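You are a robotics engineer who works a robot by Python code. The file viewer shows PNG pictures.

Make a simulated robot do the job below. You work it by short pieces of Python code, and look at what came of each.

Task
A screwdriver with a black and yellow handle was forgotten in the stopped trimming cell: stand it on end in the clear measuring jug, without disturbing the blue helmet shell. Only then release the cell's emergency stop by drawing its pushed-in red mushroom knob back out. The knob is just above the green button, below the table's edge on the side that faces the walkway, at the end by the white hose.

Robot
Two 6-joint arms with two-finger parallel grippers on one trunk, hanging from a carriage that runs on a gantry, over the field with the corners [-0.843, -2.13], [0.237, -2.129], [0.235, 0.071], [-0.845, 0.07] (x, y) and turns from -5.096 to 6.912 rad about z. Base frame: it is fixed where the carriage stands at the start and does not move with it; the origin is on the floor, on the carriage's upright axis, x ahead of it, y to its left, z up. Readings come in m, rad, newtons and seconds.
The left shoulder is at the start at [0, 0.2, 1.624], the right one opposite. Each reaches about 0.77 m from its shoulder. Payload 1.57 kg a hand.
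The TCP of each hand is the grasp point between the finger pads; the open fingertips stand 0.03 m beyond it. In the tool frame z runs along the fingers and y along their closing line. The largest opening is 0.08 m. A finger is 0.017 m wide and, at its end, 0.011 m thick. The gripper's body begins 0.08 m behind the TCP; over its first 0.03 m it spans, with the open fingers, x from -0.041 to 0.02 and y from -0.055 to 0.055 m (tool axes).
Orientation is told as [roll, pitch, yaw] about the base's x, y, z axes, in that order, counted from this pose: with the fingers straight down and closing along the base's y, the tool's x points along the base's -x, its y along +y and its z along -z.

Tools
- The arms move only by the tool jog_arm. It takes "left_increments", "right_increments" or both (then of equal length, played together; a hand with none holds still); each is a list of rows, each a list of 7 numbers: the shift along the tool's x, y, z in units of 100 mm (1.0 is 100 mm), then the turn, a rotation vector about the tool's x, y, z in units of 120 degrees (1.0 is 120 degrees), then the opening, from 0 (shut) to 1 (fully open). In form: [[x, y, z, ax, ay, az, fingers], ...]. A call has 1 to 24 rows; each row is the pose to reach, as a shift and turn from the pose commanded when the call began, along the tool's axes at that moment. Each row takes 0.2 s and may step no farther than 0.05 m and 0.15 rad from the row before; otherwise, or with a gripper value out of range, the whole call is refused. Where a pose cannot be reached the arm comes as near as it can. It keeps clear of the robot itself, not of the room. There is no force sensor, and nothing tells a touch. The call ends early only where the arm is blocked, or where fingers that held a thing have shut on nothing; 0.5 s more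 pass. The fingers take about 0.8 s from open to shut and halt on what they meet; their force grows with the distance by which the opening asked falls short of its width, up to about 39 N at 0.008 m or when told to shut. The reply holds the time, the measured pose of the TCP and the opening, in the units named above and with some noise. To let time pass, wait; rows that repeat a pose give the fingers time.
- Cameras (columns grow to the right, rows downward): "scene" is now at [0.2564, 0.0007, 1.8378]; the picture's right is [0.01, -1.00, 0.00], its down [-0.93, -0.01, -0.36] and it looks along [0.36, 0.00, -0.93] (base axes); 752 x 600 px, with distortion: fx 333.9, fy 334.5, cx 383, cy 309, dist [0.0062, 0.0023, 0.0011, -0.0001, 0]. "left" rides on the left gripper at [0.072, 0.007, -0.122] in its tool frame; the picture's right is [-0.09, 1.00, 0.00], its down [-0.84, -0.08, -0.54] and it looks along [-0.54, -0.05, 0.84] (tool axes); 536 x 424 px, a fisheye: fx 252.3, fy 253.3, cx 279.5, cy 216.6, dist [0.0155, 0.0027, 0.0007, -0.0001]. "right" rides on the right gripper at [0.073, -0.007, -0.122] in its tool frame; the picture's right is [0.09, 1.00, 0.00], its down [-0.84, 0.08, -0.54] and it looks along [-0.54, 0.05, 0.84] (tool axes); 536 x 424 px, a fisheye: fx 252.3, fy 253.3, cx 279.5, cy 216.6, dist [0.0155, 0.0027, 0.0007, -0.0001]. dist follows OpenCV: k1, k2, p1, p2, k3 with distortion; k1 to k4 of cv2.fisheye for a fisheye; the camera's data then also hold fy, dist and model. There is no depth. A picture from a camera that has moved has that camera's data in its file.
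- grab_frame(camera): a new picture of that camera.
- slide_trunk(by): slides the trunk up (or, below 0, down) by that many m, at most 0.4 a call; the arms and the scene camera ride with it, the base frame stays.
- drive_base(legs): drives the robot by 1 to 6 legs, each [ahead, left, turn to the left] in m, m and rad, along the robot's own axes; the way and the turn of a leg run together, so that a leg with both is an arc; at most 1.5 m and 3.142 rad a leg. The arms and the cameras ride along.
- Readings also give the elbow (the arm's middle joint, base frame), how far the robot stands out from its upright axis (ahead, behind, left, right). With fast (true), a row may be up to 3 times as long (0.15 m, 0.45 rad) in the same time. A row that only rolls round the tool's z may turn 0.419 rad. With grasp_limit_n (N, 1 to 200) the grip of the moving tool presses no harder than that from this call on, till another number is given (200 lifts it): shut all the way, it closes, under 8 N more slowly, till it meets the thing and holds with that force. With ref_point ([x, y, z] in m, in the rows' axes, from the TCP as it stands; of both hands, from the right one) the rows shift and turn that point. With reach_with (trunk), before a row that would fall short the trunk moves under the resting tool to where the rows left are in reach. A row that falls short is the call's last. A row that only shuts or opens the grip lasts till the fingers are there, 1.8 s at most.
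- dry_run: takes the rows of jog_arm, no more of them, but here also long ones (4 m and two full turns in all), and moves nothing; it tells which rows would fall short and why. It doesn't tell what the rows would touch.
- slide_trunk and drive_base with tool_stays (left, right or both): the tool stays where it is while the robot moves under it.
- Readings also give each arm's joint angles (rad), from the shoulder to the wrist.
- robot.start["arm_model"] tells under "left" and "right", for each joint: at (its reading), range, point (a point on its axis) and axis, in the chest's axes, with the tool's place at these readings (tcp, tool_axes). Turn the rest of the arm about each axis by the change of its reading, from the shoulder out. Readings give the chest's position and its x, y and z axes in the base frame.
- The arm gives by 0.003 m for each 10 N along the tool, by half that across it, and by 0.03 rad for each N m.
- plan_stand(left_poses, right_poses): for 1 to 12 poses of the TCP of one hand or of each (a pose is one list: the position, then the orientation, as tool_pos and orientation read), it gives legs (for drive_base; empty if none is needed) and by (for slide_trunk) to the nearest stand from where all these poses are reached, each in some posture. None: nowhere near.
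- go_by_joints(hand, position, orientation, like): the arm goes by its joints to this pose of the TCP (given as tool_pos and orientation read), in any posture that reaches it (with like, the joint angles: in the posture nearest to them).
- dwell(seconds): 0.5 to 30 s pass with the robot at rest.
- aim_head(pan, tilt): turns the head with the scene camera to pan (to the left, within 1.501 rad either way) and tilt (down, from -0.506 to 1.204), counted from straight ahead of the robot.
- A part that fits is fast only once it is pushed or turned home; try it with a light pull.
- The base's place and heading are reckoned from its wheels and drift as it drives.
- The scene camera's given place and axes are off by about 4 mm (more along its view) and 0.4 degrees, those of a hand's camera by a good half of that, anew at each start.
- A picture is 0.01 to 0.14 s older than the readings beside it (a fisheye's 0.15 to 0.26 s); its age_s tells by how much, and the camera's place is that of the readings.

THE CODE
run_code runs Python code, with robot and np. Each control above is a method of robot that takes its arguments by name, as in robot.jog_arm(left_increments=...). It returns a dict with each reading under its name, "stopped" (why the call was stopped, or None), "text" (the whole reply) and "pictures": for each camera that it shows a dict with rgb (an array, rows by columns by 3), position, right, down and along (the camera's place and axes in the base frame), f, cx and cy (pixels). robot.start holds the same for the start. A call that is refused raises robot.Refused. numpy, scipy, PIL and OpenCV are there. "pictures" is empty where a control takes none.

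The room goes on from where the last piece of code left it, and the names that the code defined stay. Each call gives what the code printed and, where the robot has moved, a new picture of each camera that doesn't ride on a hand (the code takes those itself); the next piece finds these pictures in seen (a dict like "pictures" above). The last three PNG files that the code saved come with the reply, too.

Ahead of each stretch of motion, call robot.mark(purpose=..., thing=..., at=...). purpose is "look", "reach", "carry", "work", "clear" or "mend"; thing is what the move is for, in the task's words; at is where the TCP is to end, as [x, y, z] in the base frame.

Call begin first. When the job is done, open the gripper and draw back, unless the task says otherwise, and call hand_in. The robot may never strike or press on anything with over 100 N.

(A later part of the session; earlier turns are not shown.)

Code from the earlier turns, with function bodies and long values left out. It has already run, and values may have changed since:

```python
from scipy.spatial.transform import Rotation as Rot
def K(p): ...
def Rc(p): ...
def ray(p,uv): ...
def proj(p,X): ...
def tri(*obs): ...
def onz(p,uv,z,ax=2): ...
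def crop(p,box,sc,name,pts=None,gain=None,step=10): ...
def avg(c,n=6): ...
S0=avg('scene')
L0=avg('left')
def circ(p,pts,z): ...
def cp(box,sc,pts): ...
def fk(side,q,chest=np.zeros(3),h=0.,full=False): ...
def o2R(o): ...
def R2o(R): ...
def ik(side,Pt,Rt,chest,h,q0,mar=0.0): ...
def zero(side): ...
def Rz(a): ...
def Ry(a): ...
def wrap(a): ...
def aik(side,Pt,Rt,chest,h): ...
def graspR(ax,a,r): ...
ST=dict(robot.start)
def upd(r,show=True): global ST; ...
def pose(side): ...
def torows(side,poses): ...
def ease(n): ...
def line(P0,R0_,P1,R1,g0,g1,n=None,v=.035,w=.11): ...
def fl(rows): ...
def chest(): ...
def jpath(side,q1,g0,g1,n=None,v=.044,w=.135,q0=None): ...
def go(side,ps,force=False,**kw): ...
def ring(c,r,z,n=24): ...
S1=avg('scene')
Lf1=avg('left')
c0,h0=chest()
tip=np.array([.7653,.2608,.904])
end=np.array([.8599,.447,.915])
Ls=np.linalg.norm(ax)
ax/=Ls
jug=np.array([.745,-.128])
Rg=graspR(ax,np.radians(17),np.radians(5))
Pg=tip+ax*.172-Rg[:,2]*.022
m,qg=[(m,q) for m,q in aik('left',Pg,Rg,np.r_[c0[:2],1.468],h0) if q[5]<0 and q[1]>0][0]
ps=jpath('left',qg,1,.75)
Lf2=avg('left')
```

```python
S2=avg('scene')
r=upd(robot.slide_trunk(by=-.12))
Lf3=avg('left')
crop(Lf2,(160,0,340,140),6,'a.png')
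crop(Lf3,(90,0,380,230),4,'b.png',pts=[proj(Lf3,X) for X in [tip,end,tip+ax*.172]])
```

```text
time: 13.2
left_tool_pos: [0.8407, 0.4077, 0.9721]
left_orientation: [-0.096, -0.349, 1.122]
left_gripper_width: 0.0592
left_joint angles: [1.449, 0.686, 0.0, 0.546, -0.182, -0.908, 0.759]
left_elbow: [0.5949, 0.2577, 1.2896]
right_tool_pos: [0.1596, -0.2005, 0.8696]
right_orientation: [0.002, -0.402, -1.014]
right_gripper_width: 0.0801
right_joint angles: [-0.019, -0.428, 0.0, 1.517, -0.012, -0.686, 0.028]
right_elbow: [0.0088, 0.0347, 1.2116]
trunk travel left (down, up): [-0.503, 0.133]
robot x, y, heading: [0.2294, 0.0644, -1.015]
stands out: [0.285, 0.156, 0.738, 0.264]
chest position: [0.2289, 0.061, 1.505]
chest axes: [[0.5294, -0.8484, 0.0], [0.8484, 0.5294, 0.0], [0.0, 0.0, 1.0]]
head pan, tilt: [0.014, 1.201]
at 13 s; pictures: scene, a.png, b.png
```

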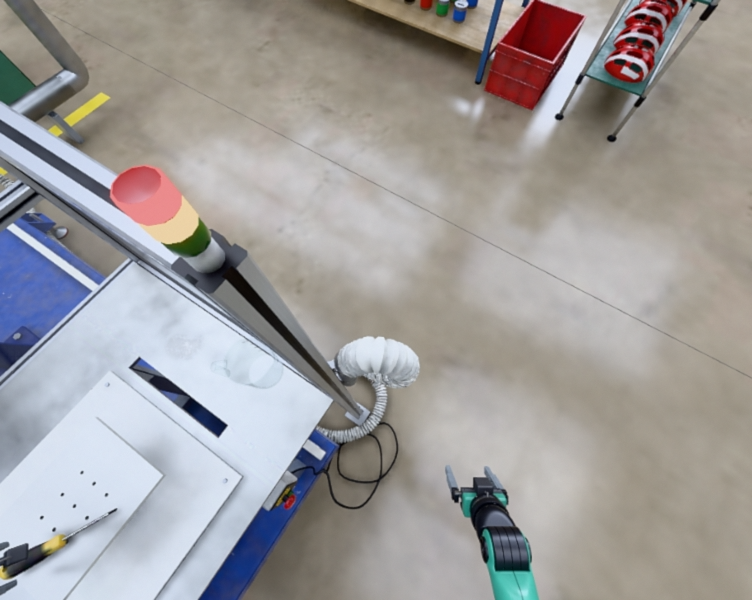

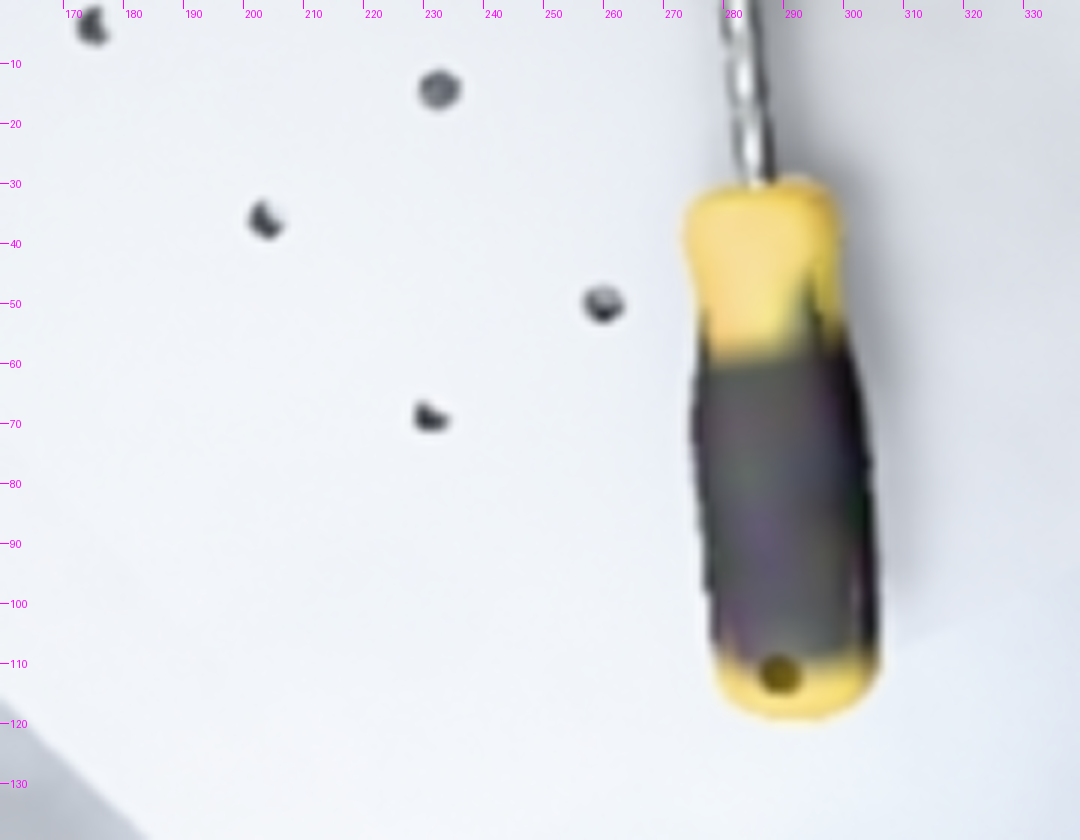

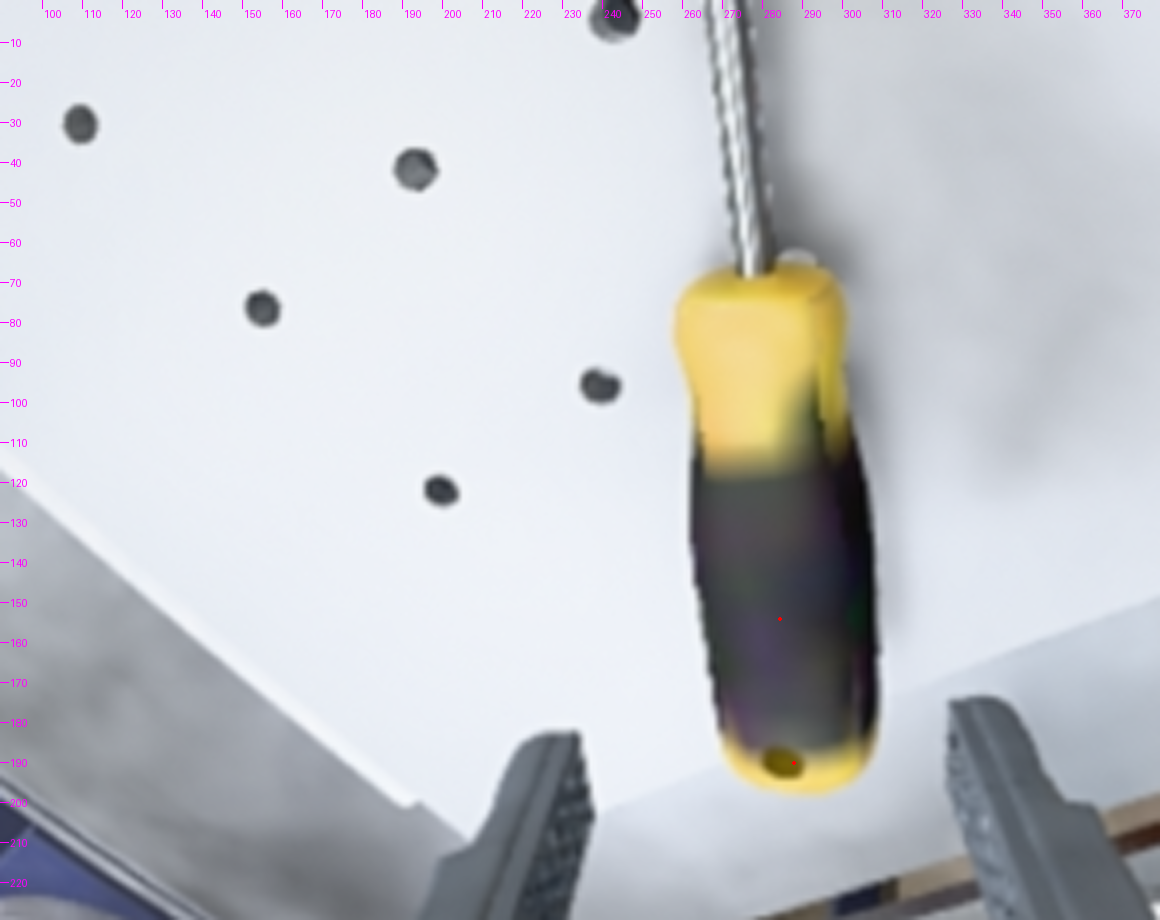

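```python
a2=cp((160,0),6,[(92,27),(439,90),(267,220),(603,304),(432,416),(779,676)])
a3=cp((90,0),4,[(80,124),(416,169),(263,309),(601,385),(441,490),(783,762)])
s1=cp((40,440),6,[(392,283),(458,342),(291,401),(358,462),(291,401),(126,660)])
for u,v in zip(a2,a3): print(tri((Lf2,u),(Lf3,v)))
s0=cp((230,190),7,[(449,308),(439,381),(333,379),(344,307)])
print([onz(S0,q,.898) for q in s0])
for y,(xl,xr) in [(330,(674,847)),(540,(690,872)),(620,(700,879)),(720,(719,880))]:
    e=[onz(Lf3,q,.9125) for q in cp((90,0),4,[(xl,y),(xr,y)])];m=np.mean(e,0)
    P_,R_=pose('left')
    print(m,np.linalg.norm(e[0]-e[1]).round(4),'along',((m-tip)@ax).round(4),'tool',(R_.T@(m-(P_-[0,0,.038]))).round(4))
print([proj(Lf3,P_+R_@[.0085,y,.03]) for y in (-.0296,.0296)])
```

```text
(array([0.8911, 0.2625, 0.8946]), [array([-0.1, -0.4]), array([0.2, 0.6])])
(array([0.8505, 0.3132, 0.894 ]), [array([-0.2, -0.2]), array([0.3, 0.3])])
(array([0.8902, 0.3133, 0.8957]), [array([-0.2, -0.2]), array([0.3, 0.3])])
(array([0.8506, 0.3639, 0.8937]), [array([-0., -0.]), array([0., 0.])])
(array([0.8907, 0.3636, 0.8946]), [array([-0.3, -0.2]), array([0.4, 0.2])])
(array([0.8547, 0.4345, 0.9273]), [array([0.2, 0. ]), array([-0.3, -0. ])])
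[array([0.8856, 0.3047, 0.898 ]), array([0.8456, 0.305 , 0.898 ]), array([0.846 , 0.3545, 0.898 ]), array([0.8855, 0.3544, 0.898 ])]
[0.81555 0.36365 0.9125 ] 0.0261 along 0.1147 tool [0.0549 0.0038 0.0026]
[0.83375 0.3989  0.9125 ] 0.0317 along 0.1544 tool [0.0177 0.004  0.0162]
[0.8419 0.4151 0.9125] 0.0333 along 0.1725 tool [0.0006 0.0043 0.0224]
[0.85375 0.43865 0.9125 ] 0.033 along 0.1988 tool [-0.0241  0.0047  0.0315]
[array([232.44993125, 180.80632549]), array([321.84498963, 173.20052344])]
at 13 s; pictures: none, as the robot has not moved
```

```python
r=upd(robot.slide_trunk(by=-.039),False)
P_,R_=pose('left');print(P_)
d=R_.T@(R_[:,1]*.002+np.array([0,0,.9317-P_[2]]))/.1;print(d)
r=upd(robot.jog_arm(left_increments=fl([[*d,0,0,0,.55],[*d,0,0,0,0]])))
Lf4=avg('left')
crop(Lf4,(0,0,536,424),2,'a.png',step=50)
```

```text
[0.8393 0.4074 0.9322]
[0.00170979 0.02045037 0.00467694]
time: 15.6
left_tool_pos: [0.8376, 0.4078, 0.933]
left_orientation: [-0.096, -0.349, 1.122]
left_gripper_width: 0.033
left_joint angles: [1.45, 0.677, 0.0, 0.562, -0.18, -0.915, 0.756]
left_elbow: [0.5938, 0.2569, 1.2481]
right_tool_pos: [0.1588, -0.2014, 0.8304]
right_orientation: [0.0, -0.403, -1.013]
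right_gripper_width: 0.0801
right_joint angles: [-0.017, -0.426, 0.0, 1.515, -0.012, -0.686, 0.026]
right_elbow: [0.0106, 0.0338, 1.1762]
left joints allow a turn about the tool's z of: [3.665, -2.269]
trunk travel left (down, up): [-0.464, 0.172]
robot x, y, heading: [0.2294, 0.0644, -1.015]
stands out: [0.285, 0.156, 0.73, 0.264]
chest position: [0.2272, 0.0597, 1.4646]
chest axes: [[0.5294, -0.8484, 0.0], [0.8484, 0.5294, 0.0], [0.0, 0.0, 1.0]]
head pan, tilt: [0.014, 1.201]
at 16 s; pictures: scene, a.png
```

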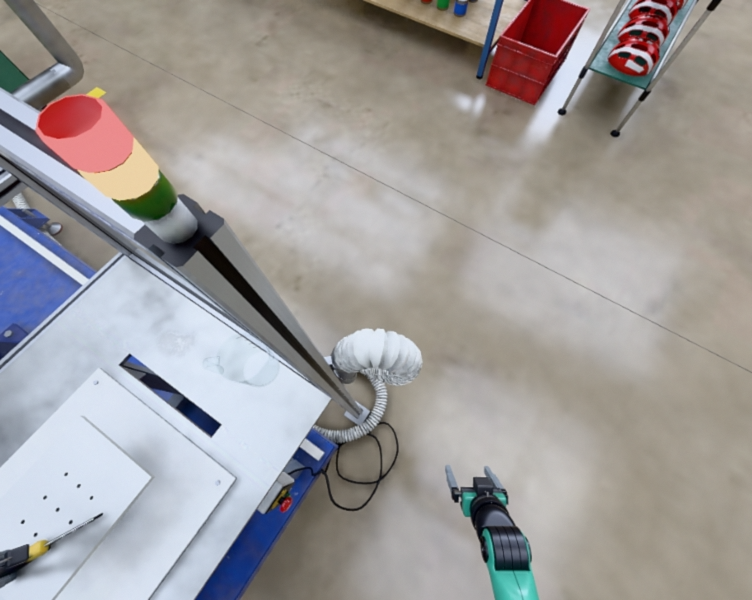

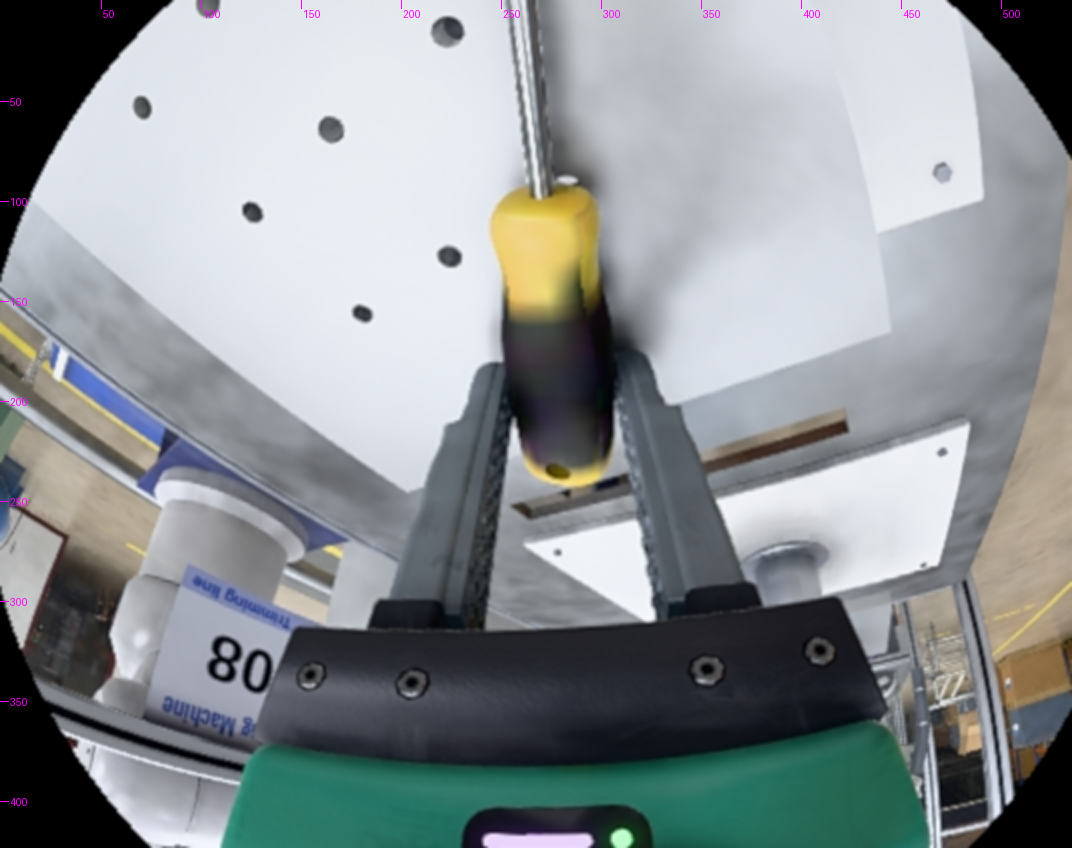

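```python
P_,R_=pose('left')
col=onz(Lf4,(270.5,98),.909);hole=onz(Lf4,(278.5,235.5),.9273);print(col,hole)
S3=avg('scene');crop(S3,(0,460,130,590),7,'a.png')
print('tip S3',onz(S3,(102,514.3),.902),'hole',onz(S3,(46,497),.895))
axn=np.array([.454,.891,.05]);axn/=np.linalg.norm(axn)
gp=P_+R_[:,2]*.0235
ax_t=R_.T@axn; ax_t[1]=0; ax_t/=np.linalg.norm(ax_t)
tip_t=np.array([0,0,.0235])-ax_t*.168
print(ax_t,tip_t,P_+R_@tip_t)
def placeR(az,lam,psi):
    a=np.array([np.sin(lam)*np.cos(psi),np.sin(lam)*np.sin(psi),np.cos(lam)])
    f=np.array([np.cos(az),np.sin(az),0]);y=np.cross(a,f);y/=np.linalg.norm(y)
    W=np.array([a,y,np.cross(a,y)]).T;yt=np.array([0,1.,0]);T=np.array([ax_t,yt,np.cross(ax_t,yt)]).T
    return W@T.T
Rp=placeR(np.radians(-22),np.radians(16),np.radians(-3))
Ph=np.r_[jug+[-.008,0],.945]-Rp@tip_t
c0,h0=chest()
qh=[q for m,q in aik('left',Ph,Rp,c0,h0) if m>0 and q[5]<0][0];print(Ph,R2o(Rp),qh)
q0=np.array(ST['left_joint angles'])
def bez(C,u):
    C=[np.array(c,float) for c in C]
    while len(C)>1: C=[a+(b-a)*u for a,b in zip(C,C[1:])]
    return C[0]
qa=q0+np.array([0,.0,0,.5,-.1,.08,0]);qb=qh+np.array([.5,.1,0,.15,.6,-.05,-.4])
n=26
qs=[bez([q0,qa,qb,qh],u) for u in ease(n)]
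ps=[(*fk('left',q,c0,h0),0) for q in qs]
pr=(P_,R_)
for (p,R,g),q in zip(ps,qs):
    print(p.round(3),'tip',(p+R@tip_t).round(3),'cam',(p+R@[.072,.007,-.122]).round(3),np.linalg.norm(p-pr[0]).round(3),round(Rot.from_matrix(R@pr[1].T).magnitude(),3));pr=(p,R)
print(robot.dry_run(left_increments=fl(torows('left',ps[:24])))['text'])
```

```text
[0.812  0.3574 0.909 ] [0.8563 0.4356 0.9273]
tip S3 [0.764  0.2628 0.902 ] hole [0.8881 0.3061 0.895 ]
[-0.95539939  0.          0.29531678] [ 0.1605071   0.         -0.02611322] [0.76604555 0.26498357 0.90253927]
[ 0.76143946 -0.12169916  1.10564695] [-1.93991705 -1.47096673  1.55762725] [ 0.09650444 -0.01895035  0.          1.45949757 -1.85179393 -0.55981112
  1.97089885]
[0.845 0.411 0.94 ] tip [0.774 0.269 0.905] cam [0.779 0.319 1.025] 0.011 0.035
[0.856 0.415 0.951] tip [0.785 0.275 0.909] cam [0.786 0.322 1.031] 0.016 0.043
[0.867 0.419 0.962] tip [0.797 0.28  0.914] cam [0.794 0.323 1.037] 0.017 0.048
[0.879 0.42  0.975] tip [0.81  0.284 0.919] cam [0.802 0.323 1.043] 0.017 0.054
[0.891 0.418 0.988] tip [0.823 0.285 0.923] cam [0.81  0.319 1.049] 0.018 0.059
[0.903 0.413 1.001] tip [0.836 0.284 0.928] cam [0.818 0.313 1.054] 0.019 0.063
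[0.915 0.403 1.013] tip [0.849 0.279 0.932] cam [0.826 0.303 1.058] 0.02 0.068
[0.926 0.389 1.026] tip [0.861 0.271 0.935] cam [0.832 0.289 1.061] 0.022 0.072
[0.936 0.37  1.038] tip [0.873 0.258 0.939] cam [0.838 0.271 1.064] 0.025 0.076
[0.944 0.345 1.049] tip [0.882 0.24  0.941] cam [0.841 0.249 1.065] 0.028 0.08
[0.949 0.316 1.06 ] tip [0.89  0.219 0.944] cam [0.842 0.224 1.066] 0.032 0.084
[0.952 0.283 1.07 ] tip [0.895 0.194 0.947] cam [0.84  0.196 1.066] 0.035 0.088
[0.951 0.247 1.08 ] tip [0.896 0.166 0.95 ] cam [0.835 0.166 1.065] 0.038 0.092
[0.946 0.208 1.088] tip [0.894 0.136 0.952] cam [0.826 0.136 1.064] 0.04 0.095
[0.938 0.169 1.096] tip [0.889 0.104 0.955] cam [0.815 0.107 1.063] 0.041 0.098
[0.926 0.129 1.103] tip [0.88  0.072 0.957] cam [0.801 0.078 1.061] 0.042 0.099
[0.912 0.091 1.108] tip [0.869 0.041 0.959] cam [0.785 0.051 1.059] 0.041 0.099
[0.895 0.055 1.112] tip [0.855 0.012 0.96 ] cam [0.767 0.027 1.056] 0.04 0.098
[0.876 0.021 1.114] tip [ 0.839 -0.015  0.96 ] cam [0.749 0.005 1.053] 0.038 0.094
[ 0.857 -0.009  1.116] tip [ 0.822 -0.04   0.96 ] cam [ 0.732 -0.014  1.05 ] 0.036 0.09
[ 0.838 -0.036  1.116] tip [ 0.805 -0.062  0.958] cam [ 0.714 -0.03   1.047] 0.033 0.084
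[ 0.82  -0.059  1.115] tip [ 0.789 -0.08   0.956] cam [ 0.698 -0.043  1.043] 0.03 0.077
[ 0.802 -0.079  1.113] tip [ 0.773 -0.096  0.954] cam [ 0.684 -0.054  1.039] 0.027 0.069
[ 0.787 -0.096  1.111] tip [ 0.759 -0.109  0.951] cam [ 0.671 -0.064  1.036] 0.023 0.061
[ 0.773 -0.11   1.108] tip [ 0.747 -0.119  0.948] cam [ 0.66  -0.071  1.032] 0.02 0.052
[ 0.761 -0.122  1.106] tip [ 0.737 -0.128  0.945] cam [ 0.651 -0.077  1.029] 0.017 0.044
every row is in reach
at 16 s; pictures: scene, a.png
```

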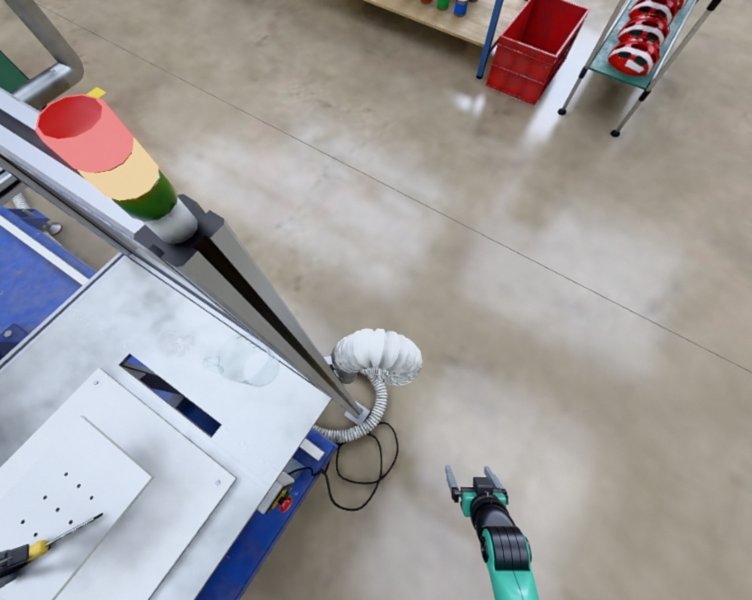

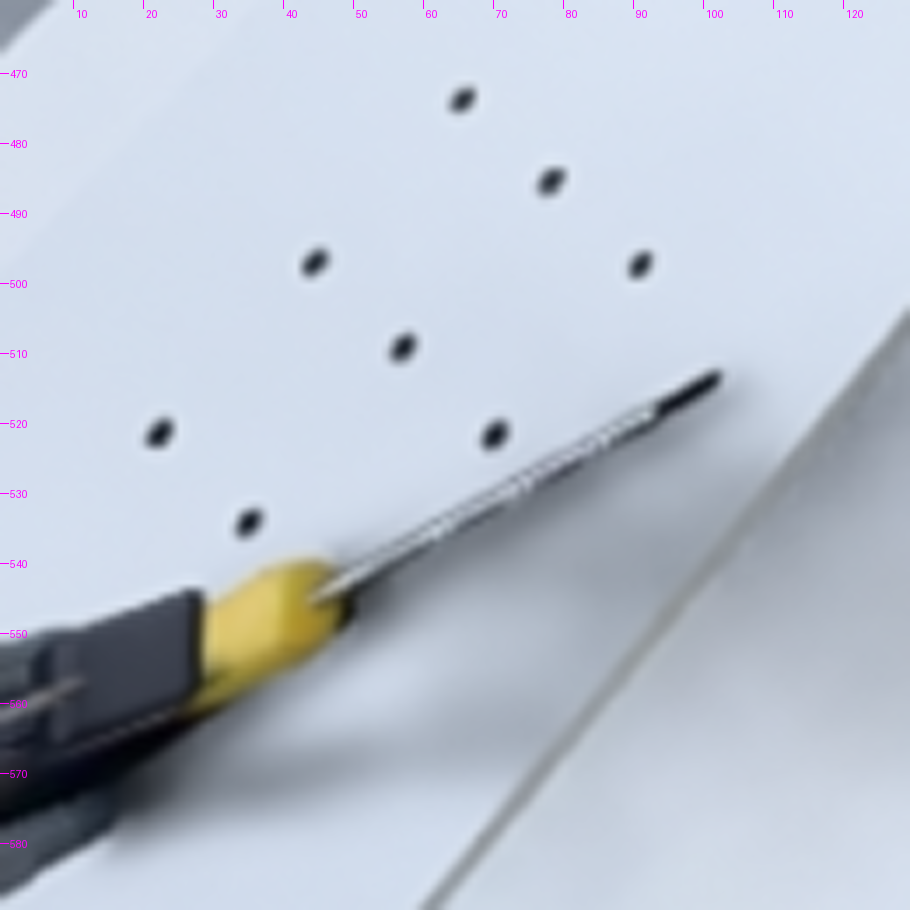

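```python
Pend=np.r_[jug+[-.008,0],.77]-Rp@tip_t
robot.mark(purpose='carry',thing='screwdriver into the clear measuring jug',at=[float(x) for x in Pend])
r=upd(robot.slide_trunk(by=.04),False);print(ST['left_gripper_width'],ST['left_tool_pos'])
Lf5=avg('left',3)
crop(Lf5,(0,0,536,424),2,'a.png',step=50)
c0,h0=chest()
Ph=np.r_[jug+[-.008,0],.95]-Rp@tip_t
qh=[q for m,q in aik('left',Ph,Rp,c0,h0) if m>0 and q[5]<0][0];print(Ph,qh)
q0=np.array(ST['left_joint angles'])
qa=q0+np.array([-.1,-.33,0,.65,-.25,.07,.2]);qb=qh+np.array([.4,0,0,.2,.6,.0,-.4])
qs=[bez([q0,qa,qb,qh],u) for u in ease(21)]
ps=[(*fk('left',q,c0,h0),0) for q in qs]
pr=pose('left')
for (p,R,g),q in zip(ps,qs):
    print(p.round(3),'tip',(p+R@tip_t).round(3),'cam',(p+R@[.072,.007,-.122]).round(3),np.linalg.norm(p-pr[0]).round(3),round(Rot.from_matrix(R@pr[1].T).magnitude(),3));pr=(p,R)
```

```text
0.033 [0.8373, 0.4071, 0.9709]
[ 0.76143946 -0.12169916  1.11064695] [ 0.09118165  0.03235312  0.          1.23346612 -2.08605683 -0.63300818
  2.25464977]
[0.84  0.408 0.976] tip [0.769 0.266 0.94 ] cam [0.774 0.316 1.061] 0.006 0.036
[0.845 0.407 0.98 ] tip [0.775 0.267 0.937] cam [0.776 0.312 1.059] 0.006 0.044
[0.85  0.404 0.984] tip [0.781 0.266 0.933] cam [0.779 0.306 1.057] 0.008 0.052
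[0.856 0.397 0.989] tip [0.787 0.262 0.929] cam [0.781 0.297 1.055] 0.011 0.061
[0.863 0.386 0.996] tip [0.794 0.256 0.926] cam [0.784 0.284 1.053] 0.014 0.07
[0.87  0.37  1.004] tip [0.802 0.246 0.923] cam [0.786 0.267 1.051] 0.019 0.08
[0.877 0.349 1.013] tip [0.81  0.233 0.921] cam [0.787 0.246 1.049] 0.024 0.09
[0.884 0.322 1.024] tip [0.818 0.216 0.921] cam [0.787 0.222 1.048] 0.03 0.1
[0.89  0.29  1.036] tip [0.825 0.194 0.923] cam [0.786 0.194 1.047] 0.035 0.11
[0.893 0.253 1.049] tip [0.831 0.168 0.926] cam [0.782 0.165 1.047] 0.04 0.119
[0.894 0.211 1.063] tip [0.834 0.137 0.93 ] cam [0.776 0.133 1.047] 0.044 0.127
[0.89  0.167 1.075] tip [0.835 0.104 0.936] cam [0.767 0.102 1.048] 0.046 0.132
[0.883 0.121 1.086] tip [0.831 0.069 0.941] cam [0.756 0.071 1.048] 0.048 0.135
[0.871 0.076 1.096] tip [0.824 0.033 0.946] cam [0.742 0.041 1.048] 0.047 0.133
[0.856 0.034 1.103] tip [ 0.814 -0.001  0.95 ] cam [0.727 0.015 1.047] 0.045 0.128
[ 0.839 -0.004  1.108] tip [ 0.8   -0.033  0.953] cam [ 0.712 -0.009  1.046] 0.042 0.119
[ 0.821 -0.038  1.111] tip [ 0.786 -0.06   0.954] cam [ 0.697 -0.029  1.044] 0.038 0.107
[ 0.803 -0.066  1.112] tip [ 0.772 -0.083  0.954] cam [ 0.682 -0.045  1.041] 0.033 0.094
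[ 0.787 -0.089  1.112] tip [ 0.758 -0.102  0.953] cam [ 0.67  -0.059  1.039] 0.028 0.08
[ 0.773 -0.107  1.112] tip [ 0.746 -0.117  0.951] cam [ 0.659 -0.069  1.036] 0.023 0.065
[ 0.761 -0.122  1.111] tip [ 0.737 -0.128  0.95 ] cam [ 0.651 -0.077  1.034] 0.018 0.052
at 17 s; pictures: scene, a.png
```

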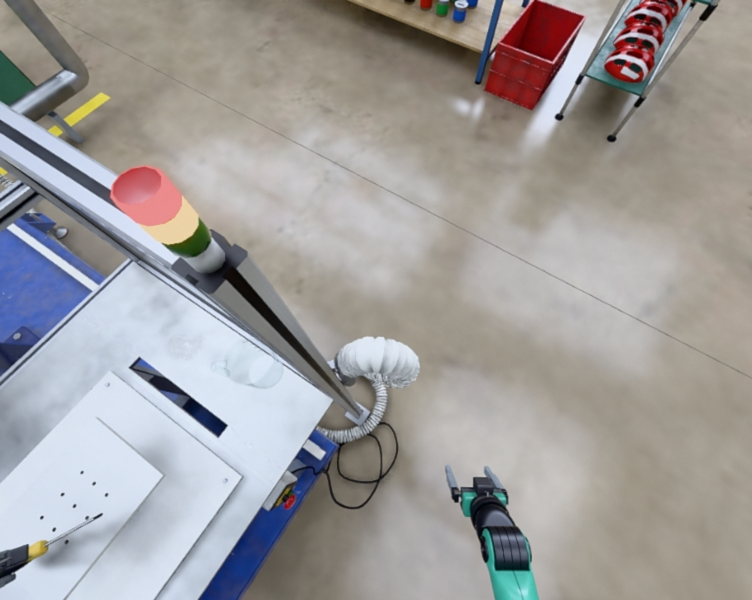

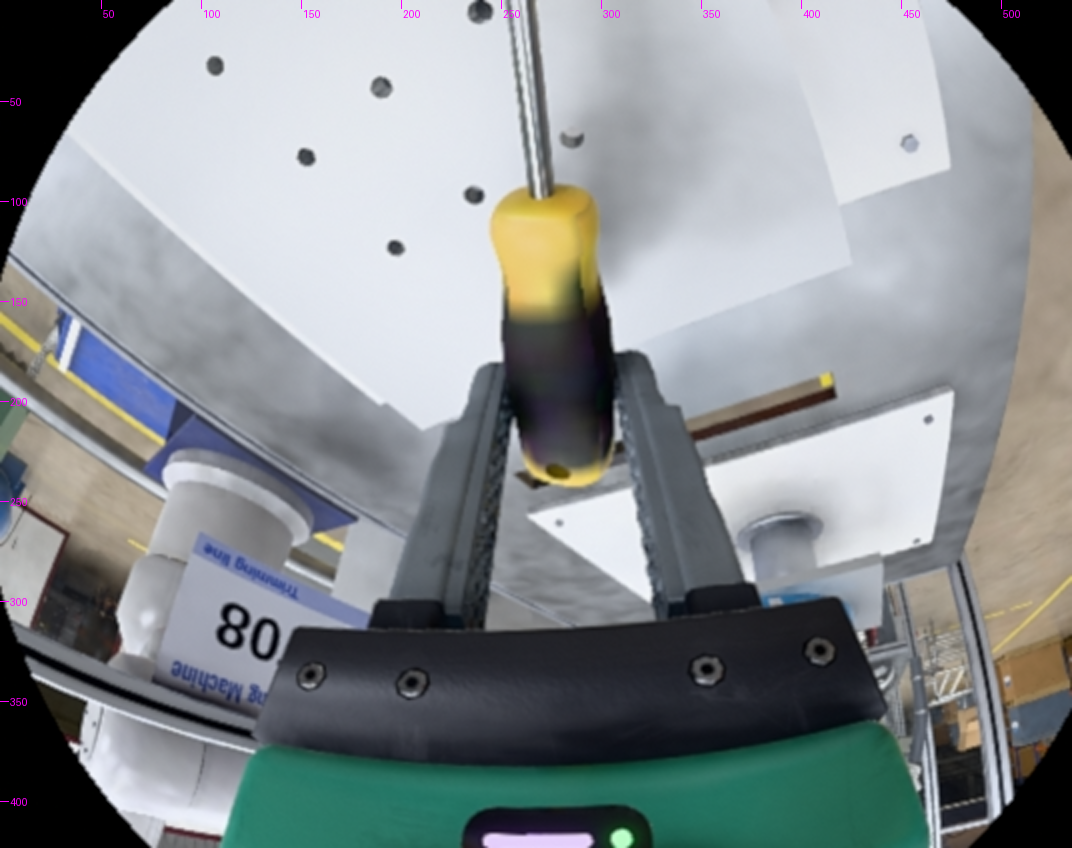

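```python
qa=q0+np.array([-.1,-.17,0,.55,-.2,.08,.15]);qb=qh+np.array([.4,0,0,.2,.6,.0,-.4])
qs=[bez([q0,qa,qb,qh],u) for u in ease(22)]
ps=[(*fk('left',q,c0,h0),0) for q in qs]
zmin=min((p+R@tip_t)[2] for p,R,g in ps);st=max(np.linalg.norm(a[0]-b[0]) for a,b in zip(ps,ps[1:]));print(zmin,st)
assert zmin>.935 and st<.0495
r=go('left',ps)
Lf6=avg('left');S4=avg('scene')
P_,R_=pose('left');T=P_+R_@tip_t;print(T)
crop(Lf6,(0,0,536,424),2,'a.png',step=50,pts=[proj(Lf6,X) for X in ring(jug,.049,.765)+ring(jug,.0595,.906)+[T]])
crop(S4,(120,300,320,460),5,'b.png',pts=[proj(S4,X) for X in ring(jug,.049,.765)+ring(jug,.0595,.906)+[T]])
```

```text
0.9386418737561454 0.045490384698038705
22 rows; dry: every row is in reach
time: 22.0
left_tool_pos: [0.7606, -0.1239, 1.112]
left_orientation: [-1.93, -1.469, 1.551]
left_gripper_width: 0.0328
left_joint angles: [0.08, 0.033, 0.0, 1.244, -2.061, -0.641, 2.232]
left_elbow: [0.4226, 0.1329, 1.2032]
right_tool_pos: [0.1589, -0.2017, 0.8713]
right_orientation: [0.0, -0.403, -1.013]
right_gripper_width: 0.0801
right_joint angles: [-0.017, -0.428, 0.0, 1.518, -0.012, -0.688, 0.028]
right_elbow: [0.0044, 0.0341, 1.2174]
left joints allow a turn about the tool's z of: [5.236, -0.698]
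trunk travel left (down, up): [-0.504, 0.132]
robot x, y, heading: [0.2294, 0.0644, -1.015]
stands out: [0.48, 0.156, 0.394, 0.264]
chest position: [0.2277, 0.0613, 1.5066]
chest axes: [[0.5294, -0.8484, 0.0], [0.8484, 0.5294, 0.0], [0.0001, 0.0, 1.0]]
head pan, tilt: [0.014, 1.201]
[ 0.73601609 -0.13059347  0.95139098]
at 22 s; pictures: scene, a.png, b.png
```

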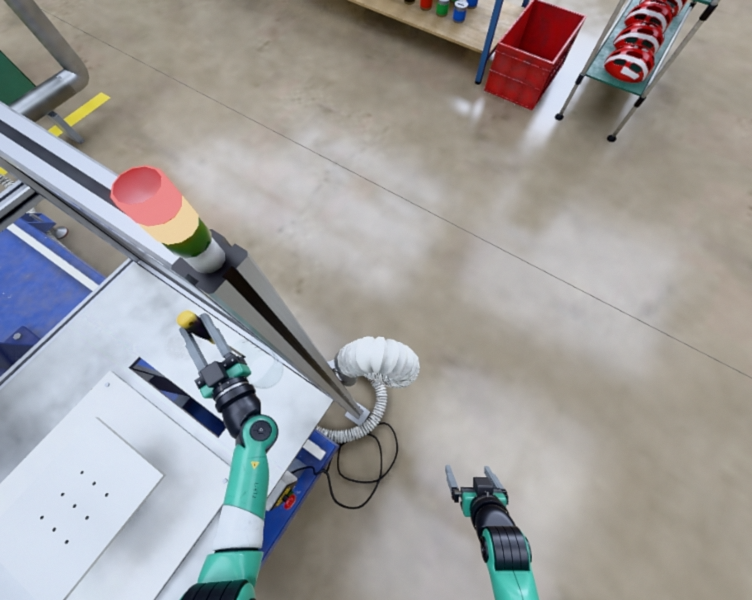

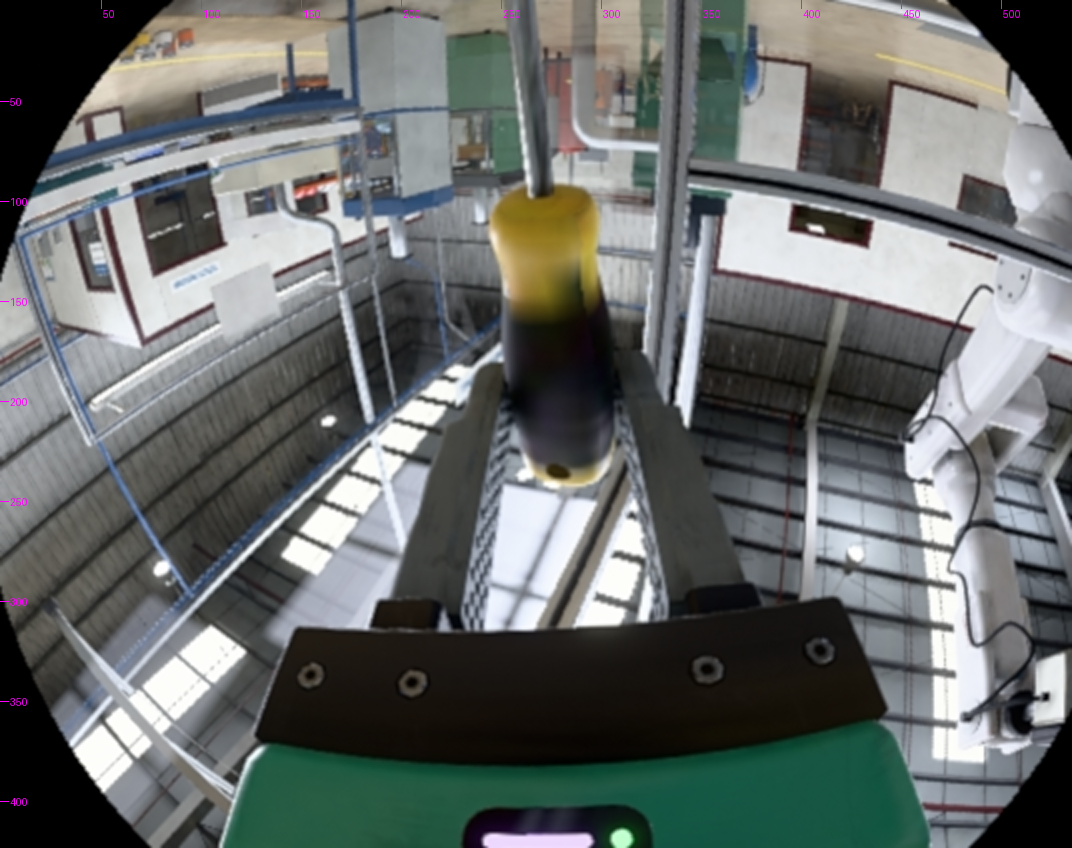

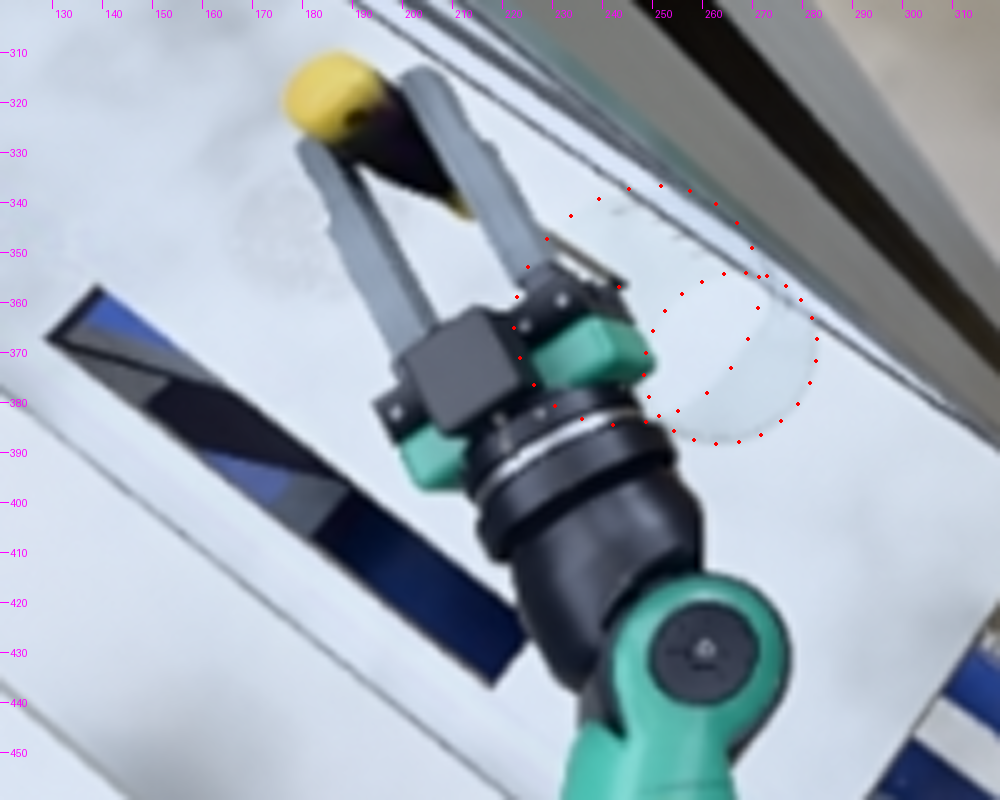

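```python
# slot corners (front-right, front-left, back-right, back-left)
sS0=cp((230,190),7,[(1014,722),(938,722),(1030,156),(962,155)])
sS4=cp((120,300),5,[(532,634),(492,688),(97,285),(44,337)])
sL0=cp((190,105),5,[(229,634),(290,629),(329,803),(369,801)])
sLf=cp((0,0),2,[(864,150),(888,126),(1003,318),(1023,303)])
for a,b,c,d in zip(sS0,sS4,sL0,sLf): print(tri((S0,a),(S4,b),(L0,c)))
for q in [(1,(888,126)),(2,(1003,318)),(3,(1023,303)),(0,(854,159))]: print(tri((S4,sS4[q[0]]),(Lf1,cp((0,0),2,[q[1]])[0])))
r=upd(robot.slide_trunk(by=-.15))
Lf7=avg('left');S5=avg('scene')
P_,R_=pose('left');T=P_+R_@tip_t;print(T)
crop(Lf7,(0,0,536,424),2,'a.png',step=50,pts=[proj(Lf7,X) for X in ring(jug,.0595,.906,48)+[T]])
crop(S5,(120,270,320,430),5,'b.png',pts=[proj(S5,X) for X in ring(jug,.049,.765)+ring(jug,.0595,.906)+[T]])
```

```text
(array([0.7377, 0.0417, 0.7623]), [array([-1.2, -0.5]), array([ 1.3, -0.7]), array([-0.4,  0.1])])
(array([0.738 , 0.0769, 0.7609]), [array([-0.3, -0.5]), array([0.4, 0.3]), array([-0.4, -0.1])])
(array([1.0907, 0.0391, 0.75  ]), [array([-0.6, -0.3]), array([ 0.4, -0.1]), array([-0.4, -0. ])])
(array([1.0902, 0.0754, 0.7515]), [array([-0.1, -0.4]), array([ 1.1, -0.1]), array([0.3, 0.1])])
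(array([0.7397, 0.0773, 0.7608]), [array([-0.2,  0.1]), array([-0.3,  0. ])])
(array([1.0832, 0.0409, 0.7636]), [array([-1.5,  0.7]), array([-1.4,  0.2])])
(array([1.0844, 0.0756, 0.7633]), [array([-0.4,  0.2]), array([-0.4,  0.1])])
(array([0.7365, 0.0422, 0.7669]), [array([ 0.8, -0.3]), array([ 1.3, -0.1])])
time: 24.5
left_tool_pos: [0.7607, -0.123, 0.9624]
left_orientation: [-1.923, -1.466, 1.541]
left_gripper_width: 0.0328
left_joint angles: [0.08, 0.03, 0.0, 1.246, -2.059, -0.641, 2.231]
left_elbow: [0.4241, 0.1322, 1.0568]
right_tool_pos: [0.1587, -0.2012, 0.7201]
right_orientation: [0.0, -0.402, -1.013]
right_gripper_width: 0.0801
right_joint angles: [-0.016, -0.428, 0.0, 1.518, -0.01, -0.689, 0.024]
right_elbow: [0.0087, 0.0365, 1.0677]
trunk travel left (down, up): [-0.354, 0.282]
robot x, y, heading: [0.2294, 0.0644, -1.015]
stands out: [0.479, 0.156, 0.394, 0.264]
chest position: [0.2293, 0.0612, 1.356]
chest axes: [[0.5294, -0.8484, 0.0], [0.8484, 0.5294, 0.0], [0.0001, 0.0, 1.0]]
head pan, tilt: [0.014, 1.201]
[ 0.73596732 -0.13009732  0.80183116]
at 24 s; pictures: scene, a.png, b.png
```

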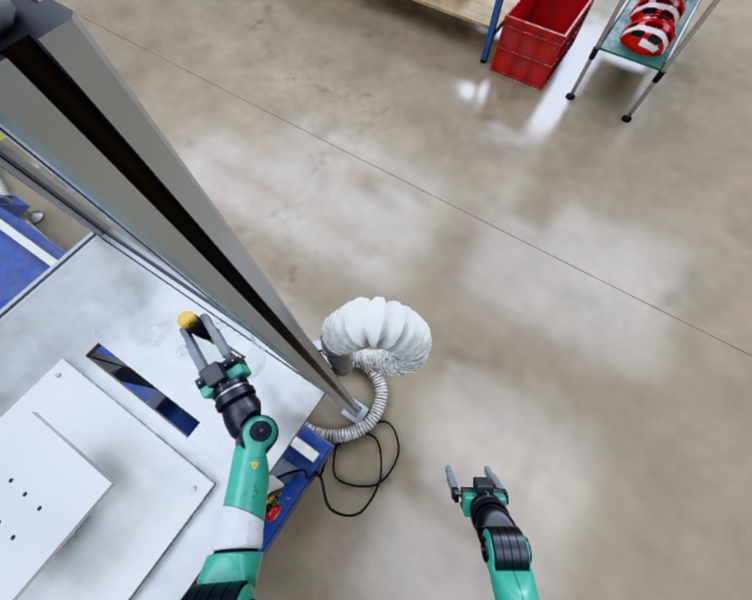

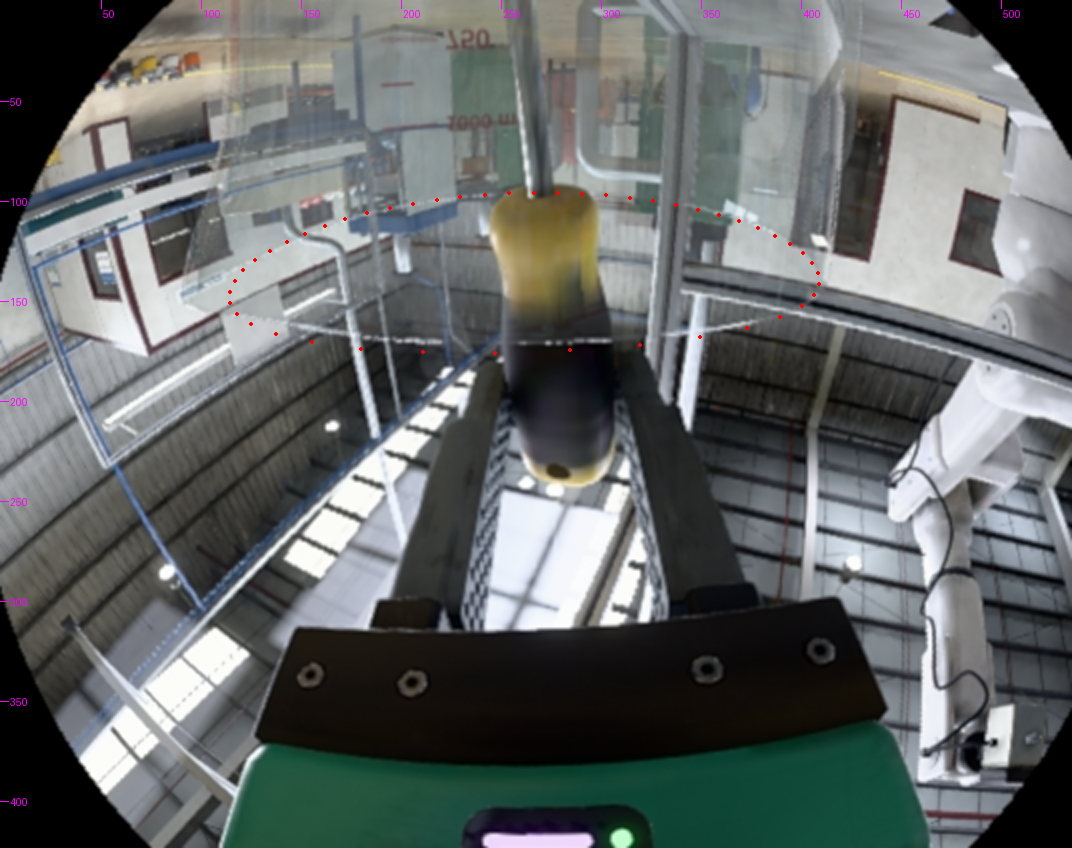

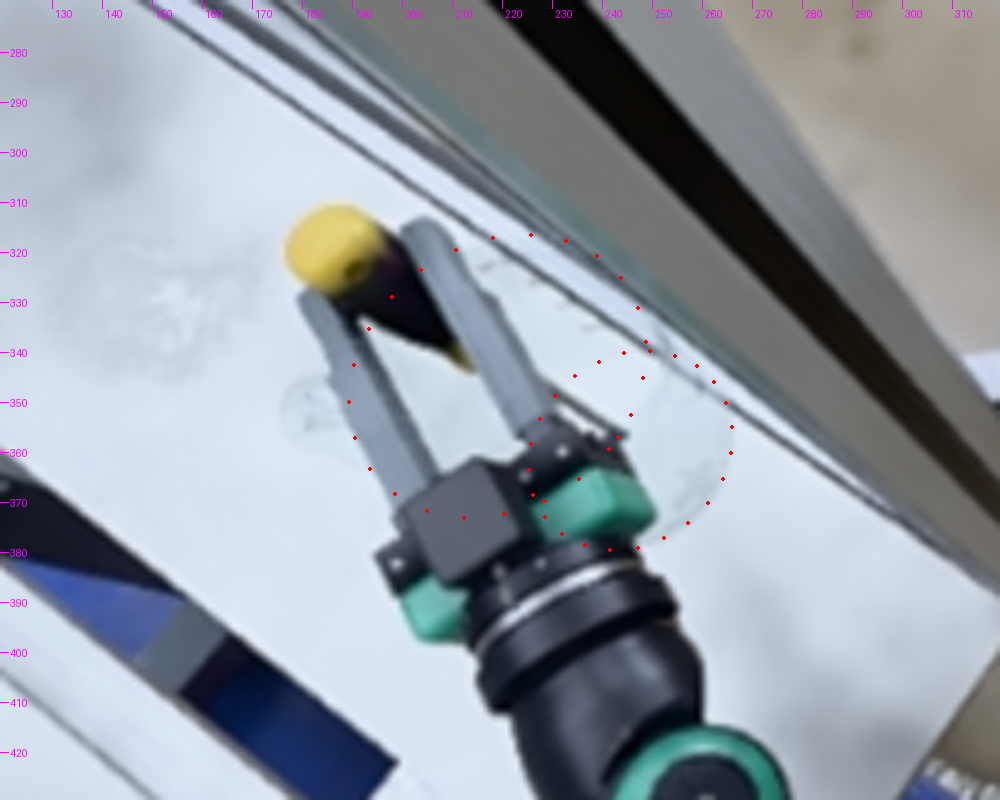

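```python
P_,R_=pose('left')
ps=line(P_,R_,P_+np.array([.002,.001,-.033]),R_,0,0,n=4)
r=go('left',ps)
Lf8=avg('left');S6=avg('scene')
P_,R_=pose('left');T=P_+R_@tip_t;print(T)
crop(Lf8,(0,0,536,424),2,'a.png',step=50,pts=[proj(Lf8,X) for X in ring(jug,.0595,.906,48)+[T]])
crop(S6,(150,290,310,430),6,'b.png',pts=[proj(S6,X) for X in ring(jug,.049,.765)+ring(jug,.0595,.906)+[T]])
```

```text
4 rows; dry: every row is in reach
time: 25.9
left_tool_pos: [0.7619, -0.1214, 0.9294]
left_orientation: [-1.924, -1.466, 1.545]
left_gripper_width: 0.0328
left_joint angles: [0.089, 0.099, 0.0, 1.002, -2.25, -0.731, 2.473]
left_elbow: [0.4342, 0.1173, 1.0579]
right_tool_pos: [0.1588, -0.2013, 0.7197]
right_orientation: [0.001, -0.402, -1.015]
right_gripper_width: 0.0801
right_joint angles: [-0.016, -0.426, 0.0, 1.517, -0.01, -0.688, 0.024]
right_elbow: [0.0087, 0.0365, 1.0677]
left joints allow a turn about the tool's z of: [5.411, -0.524]
trunk travel left (down, up): [-0.354, 0.282]
robot x, y, heading: [0.2294, 0.0644, -1.015]
stands out: [0.478, 0.156, 0.397, 0.264]
chest position: [0.2292, 0.0612, 1.3559]
chest axes: [[0.5294, -0.8484, -0.0001], [0.8484, 0.5294, 0.0], [0.0001, 0.0, 1.0]]
head pan, tilt: [0.014, 1.201]
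[ 0.73720556 -0.12857206  0.7688286 ]
at 26 s; pictures: scene, a.png, b.png
```

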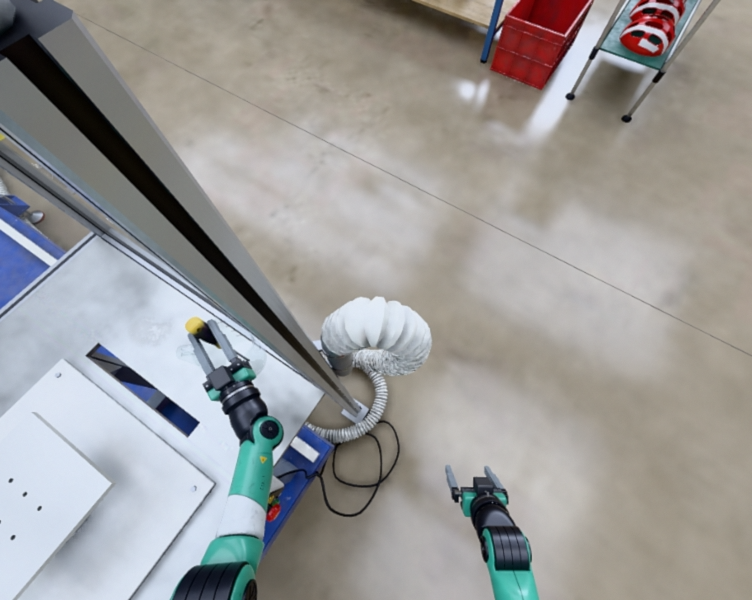

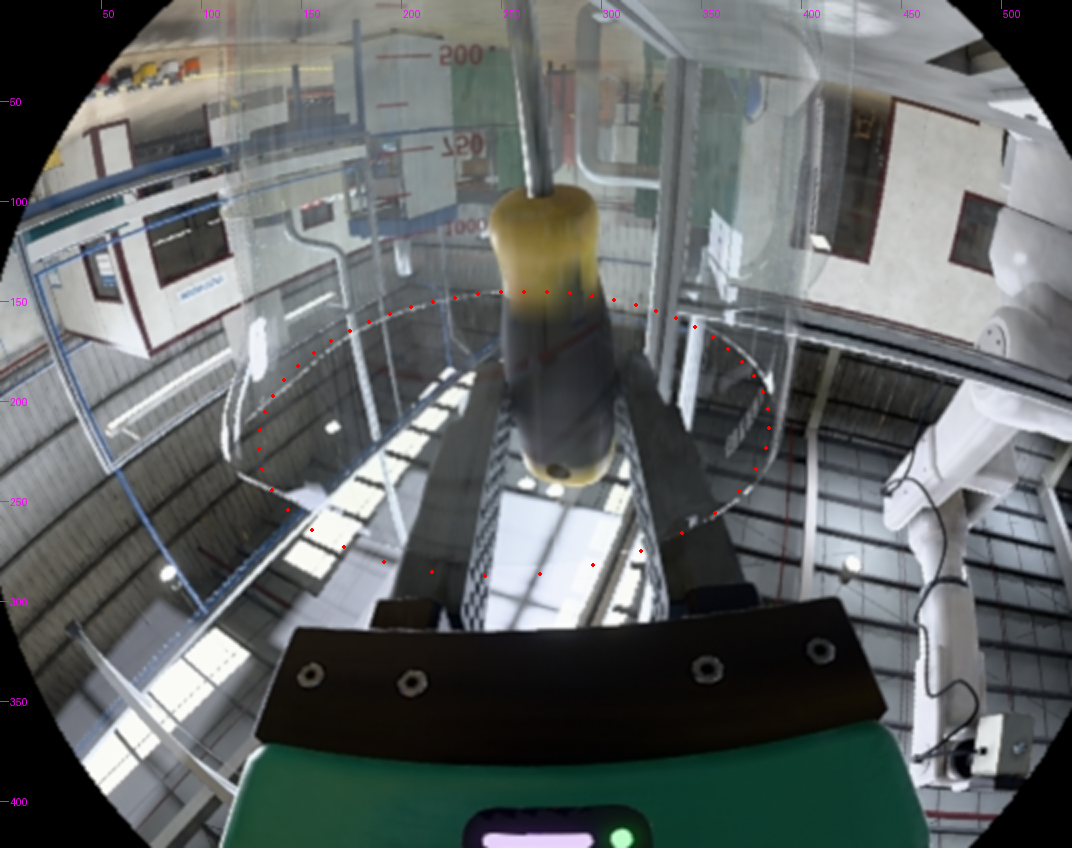

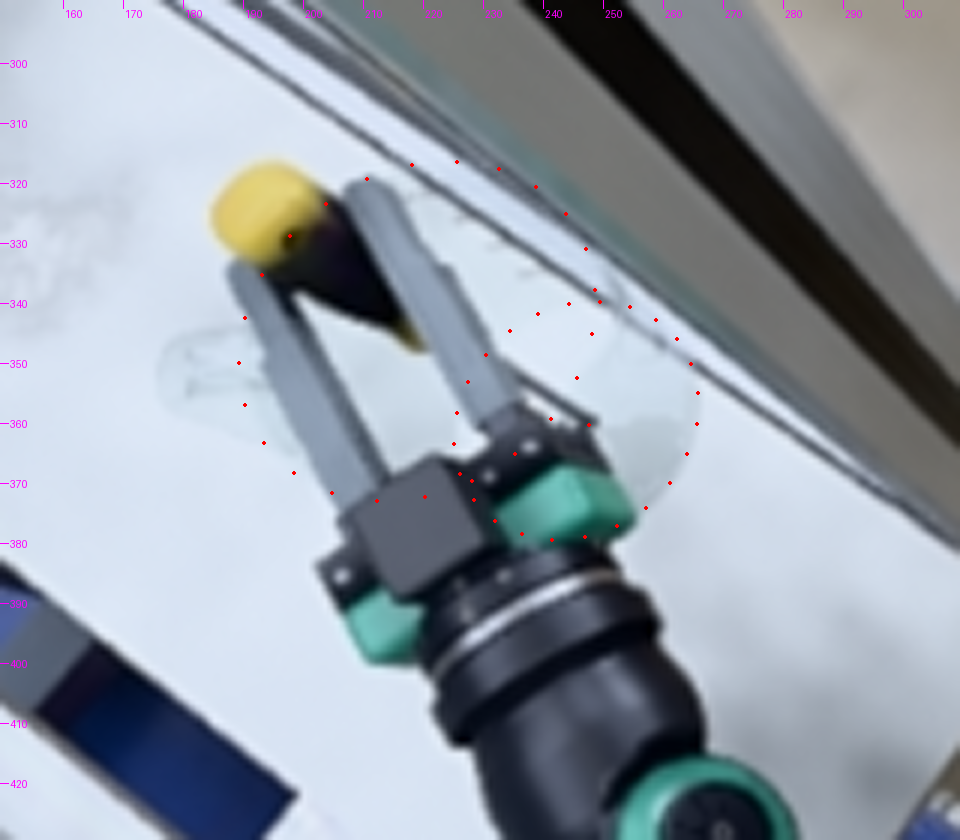

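```python
P_,R_=pose('left')
robot.mark(purpose='clear',thing='screwdriver in the clear measuring jug',at=[.62,-.04,.97])
r=upd(robot.jog_arm(left_increments=[[0,0,0,0,0,0,.48],[0,0,0,0,0,0,.66]]),False)
print(ST['left_gripper_width'])
Lf9=avg('left');S7=avg('scene')
crop(Lf9,(0,0,536,424),2,'a.png',step=50,pts=[proj(Lf9,X) for X in ring(jug,.0595,.906,48)+[T]])
crop(S7,(150,290,310,430),6,'b.png',pts=[proj(S7,X) for X in ring(jug,.049,.765)+ring(jug,.0595,.906)+[T]])
```

```text
0.0525
at 27 s; pictures: scene, a.png, b.png
```

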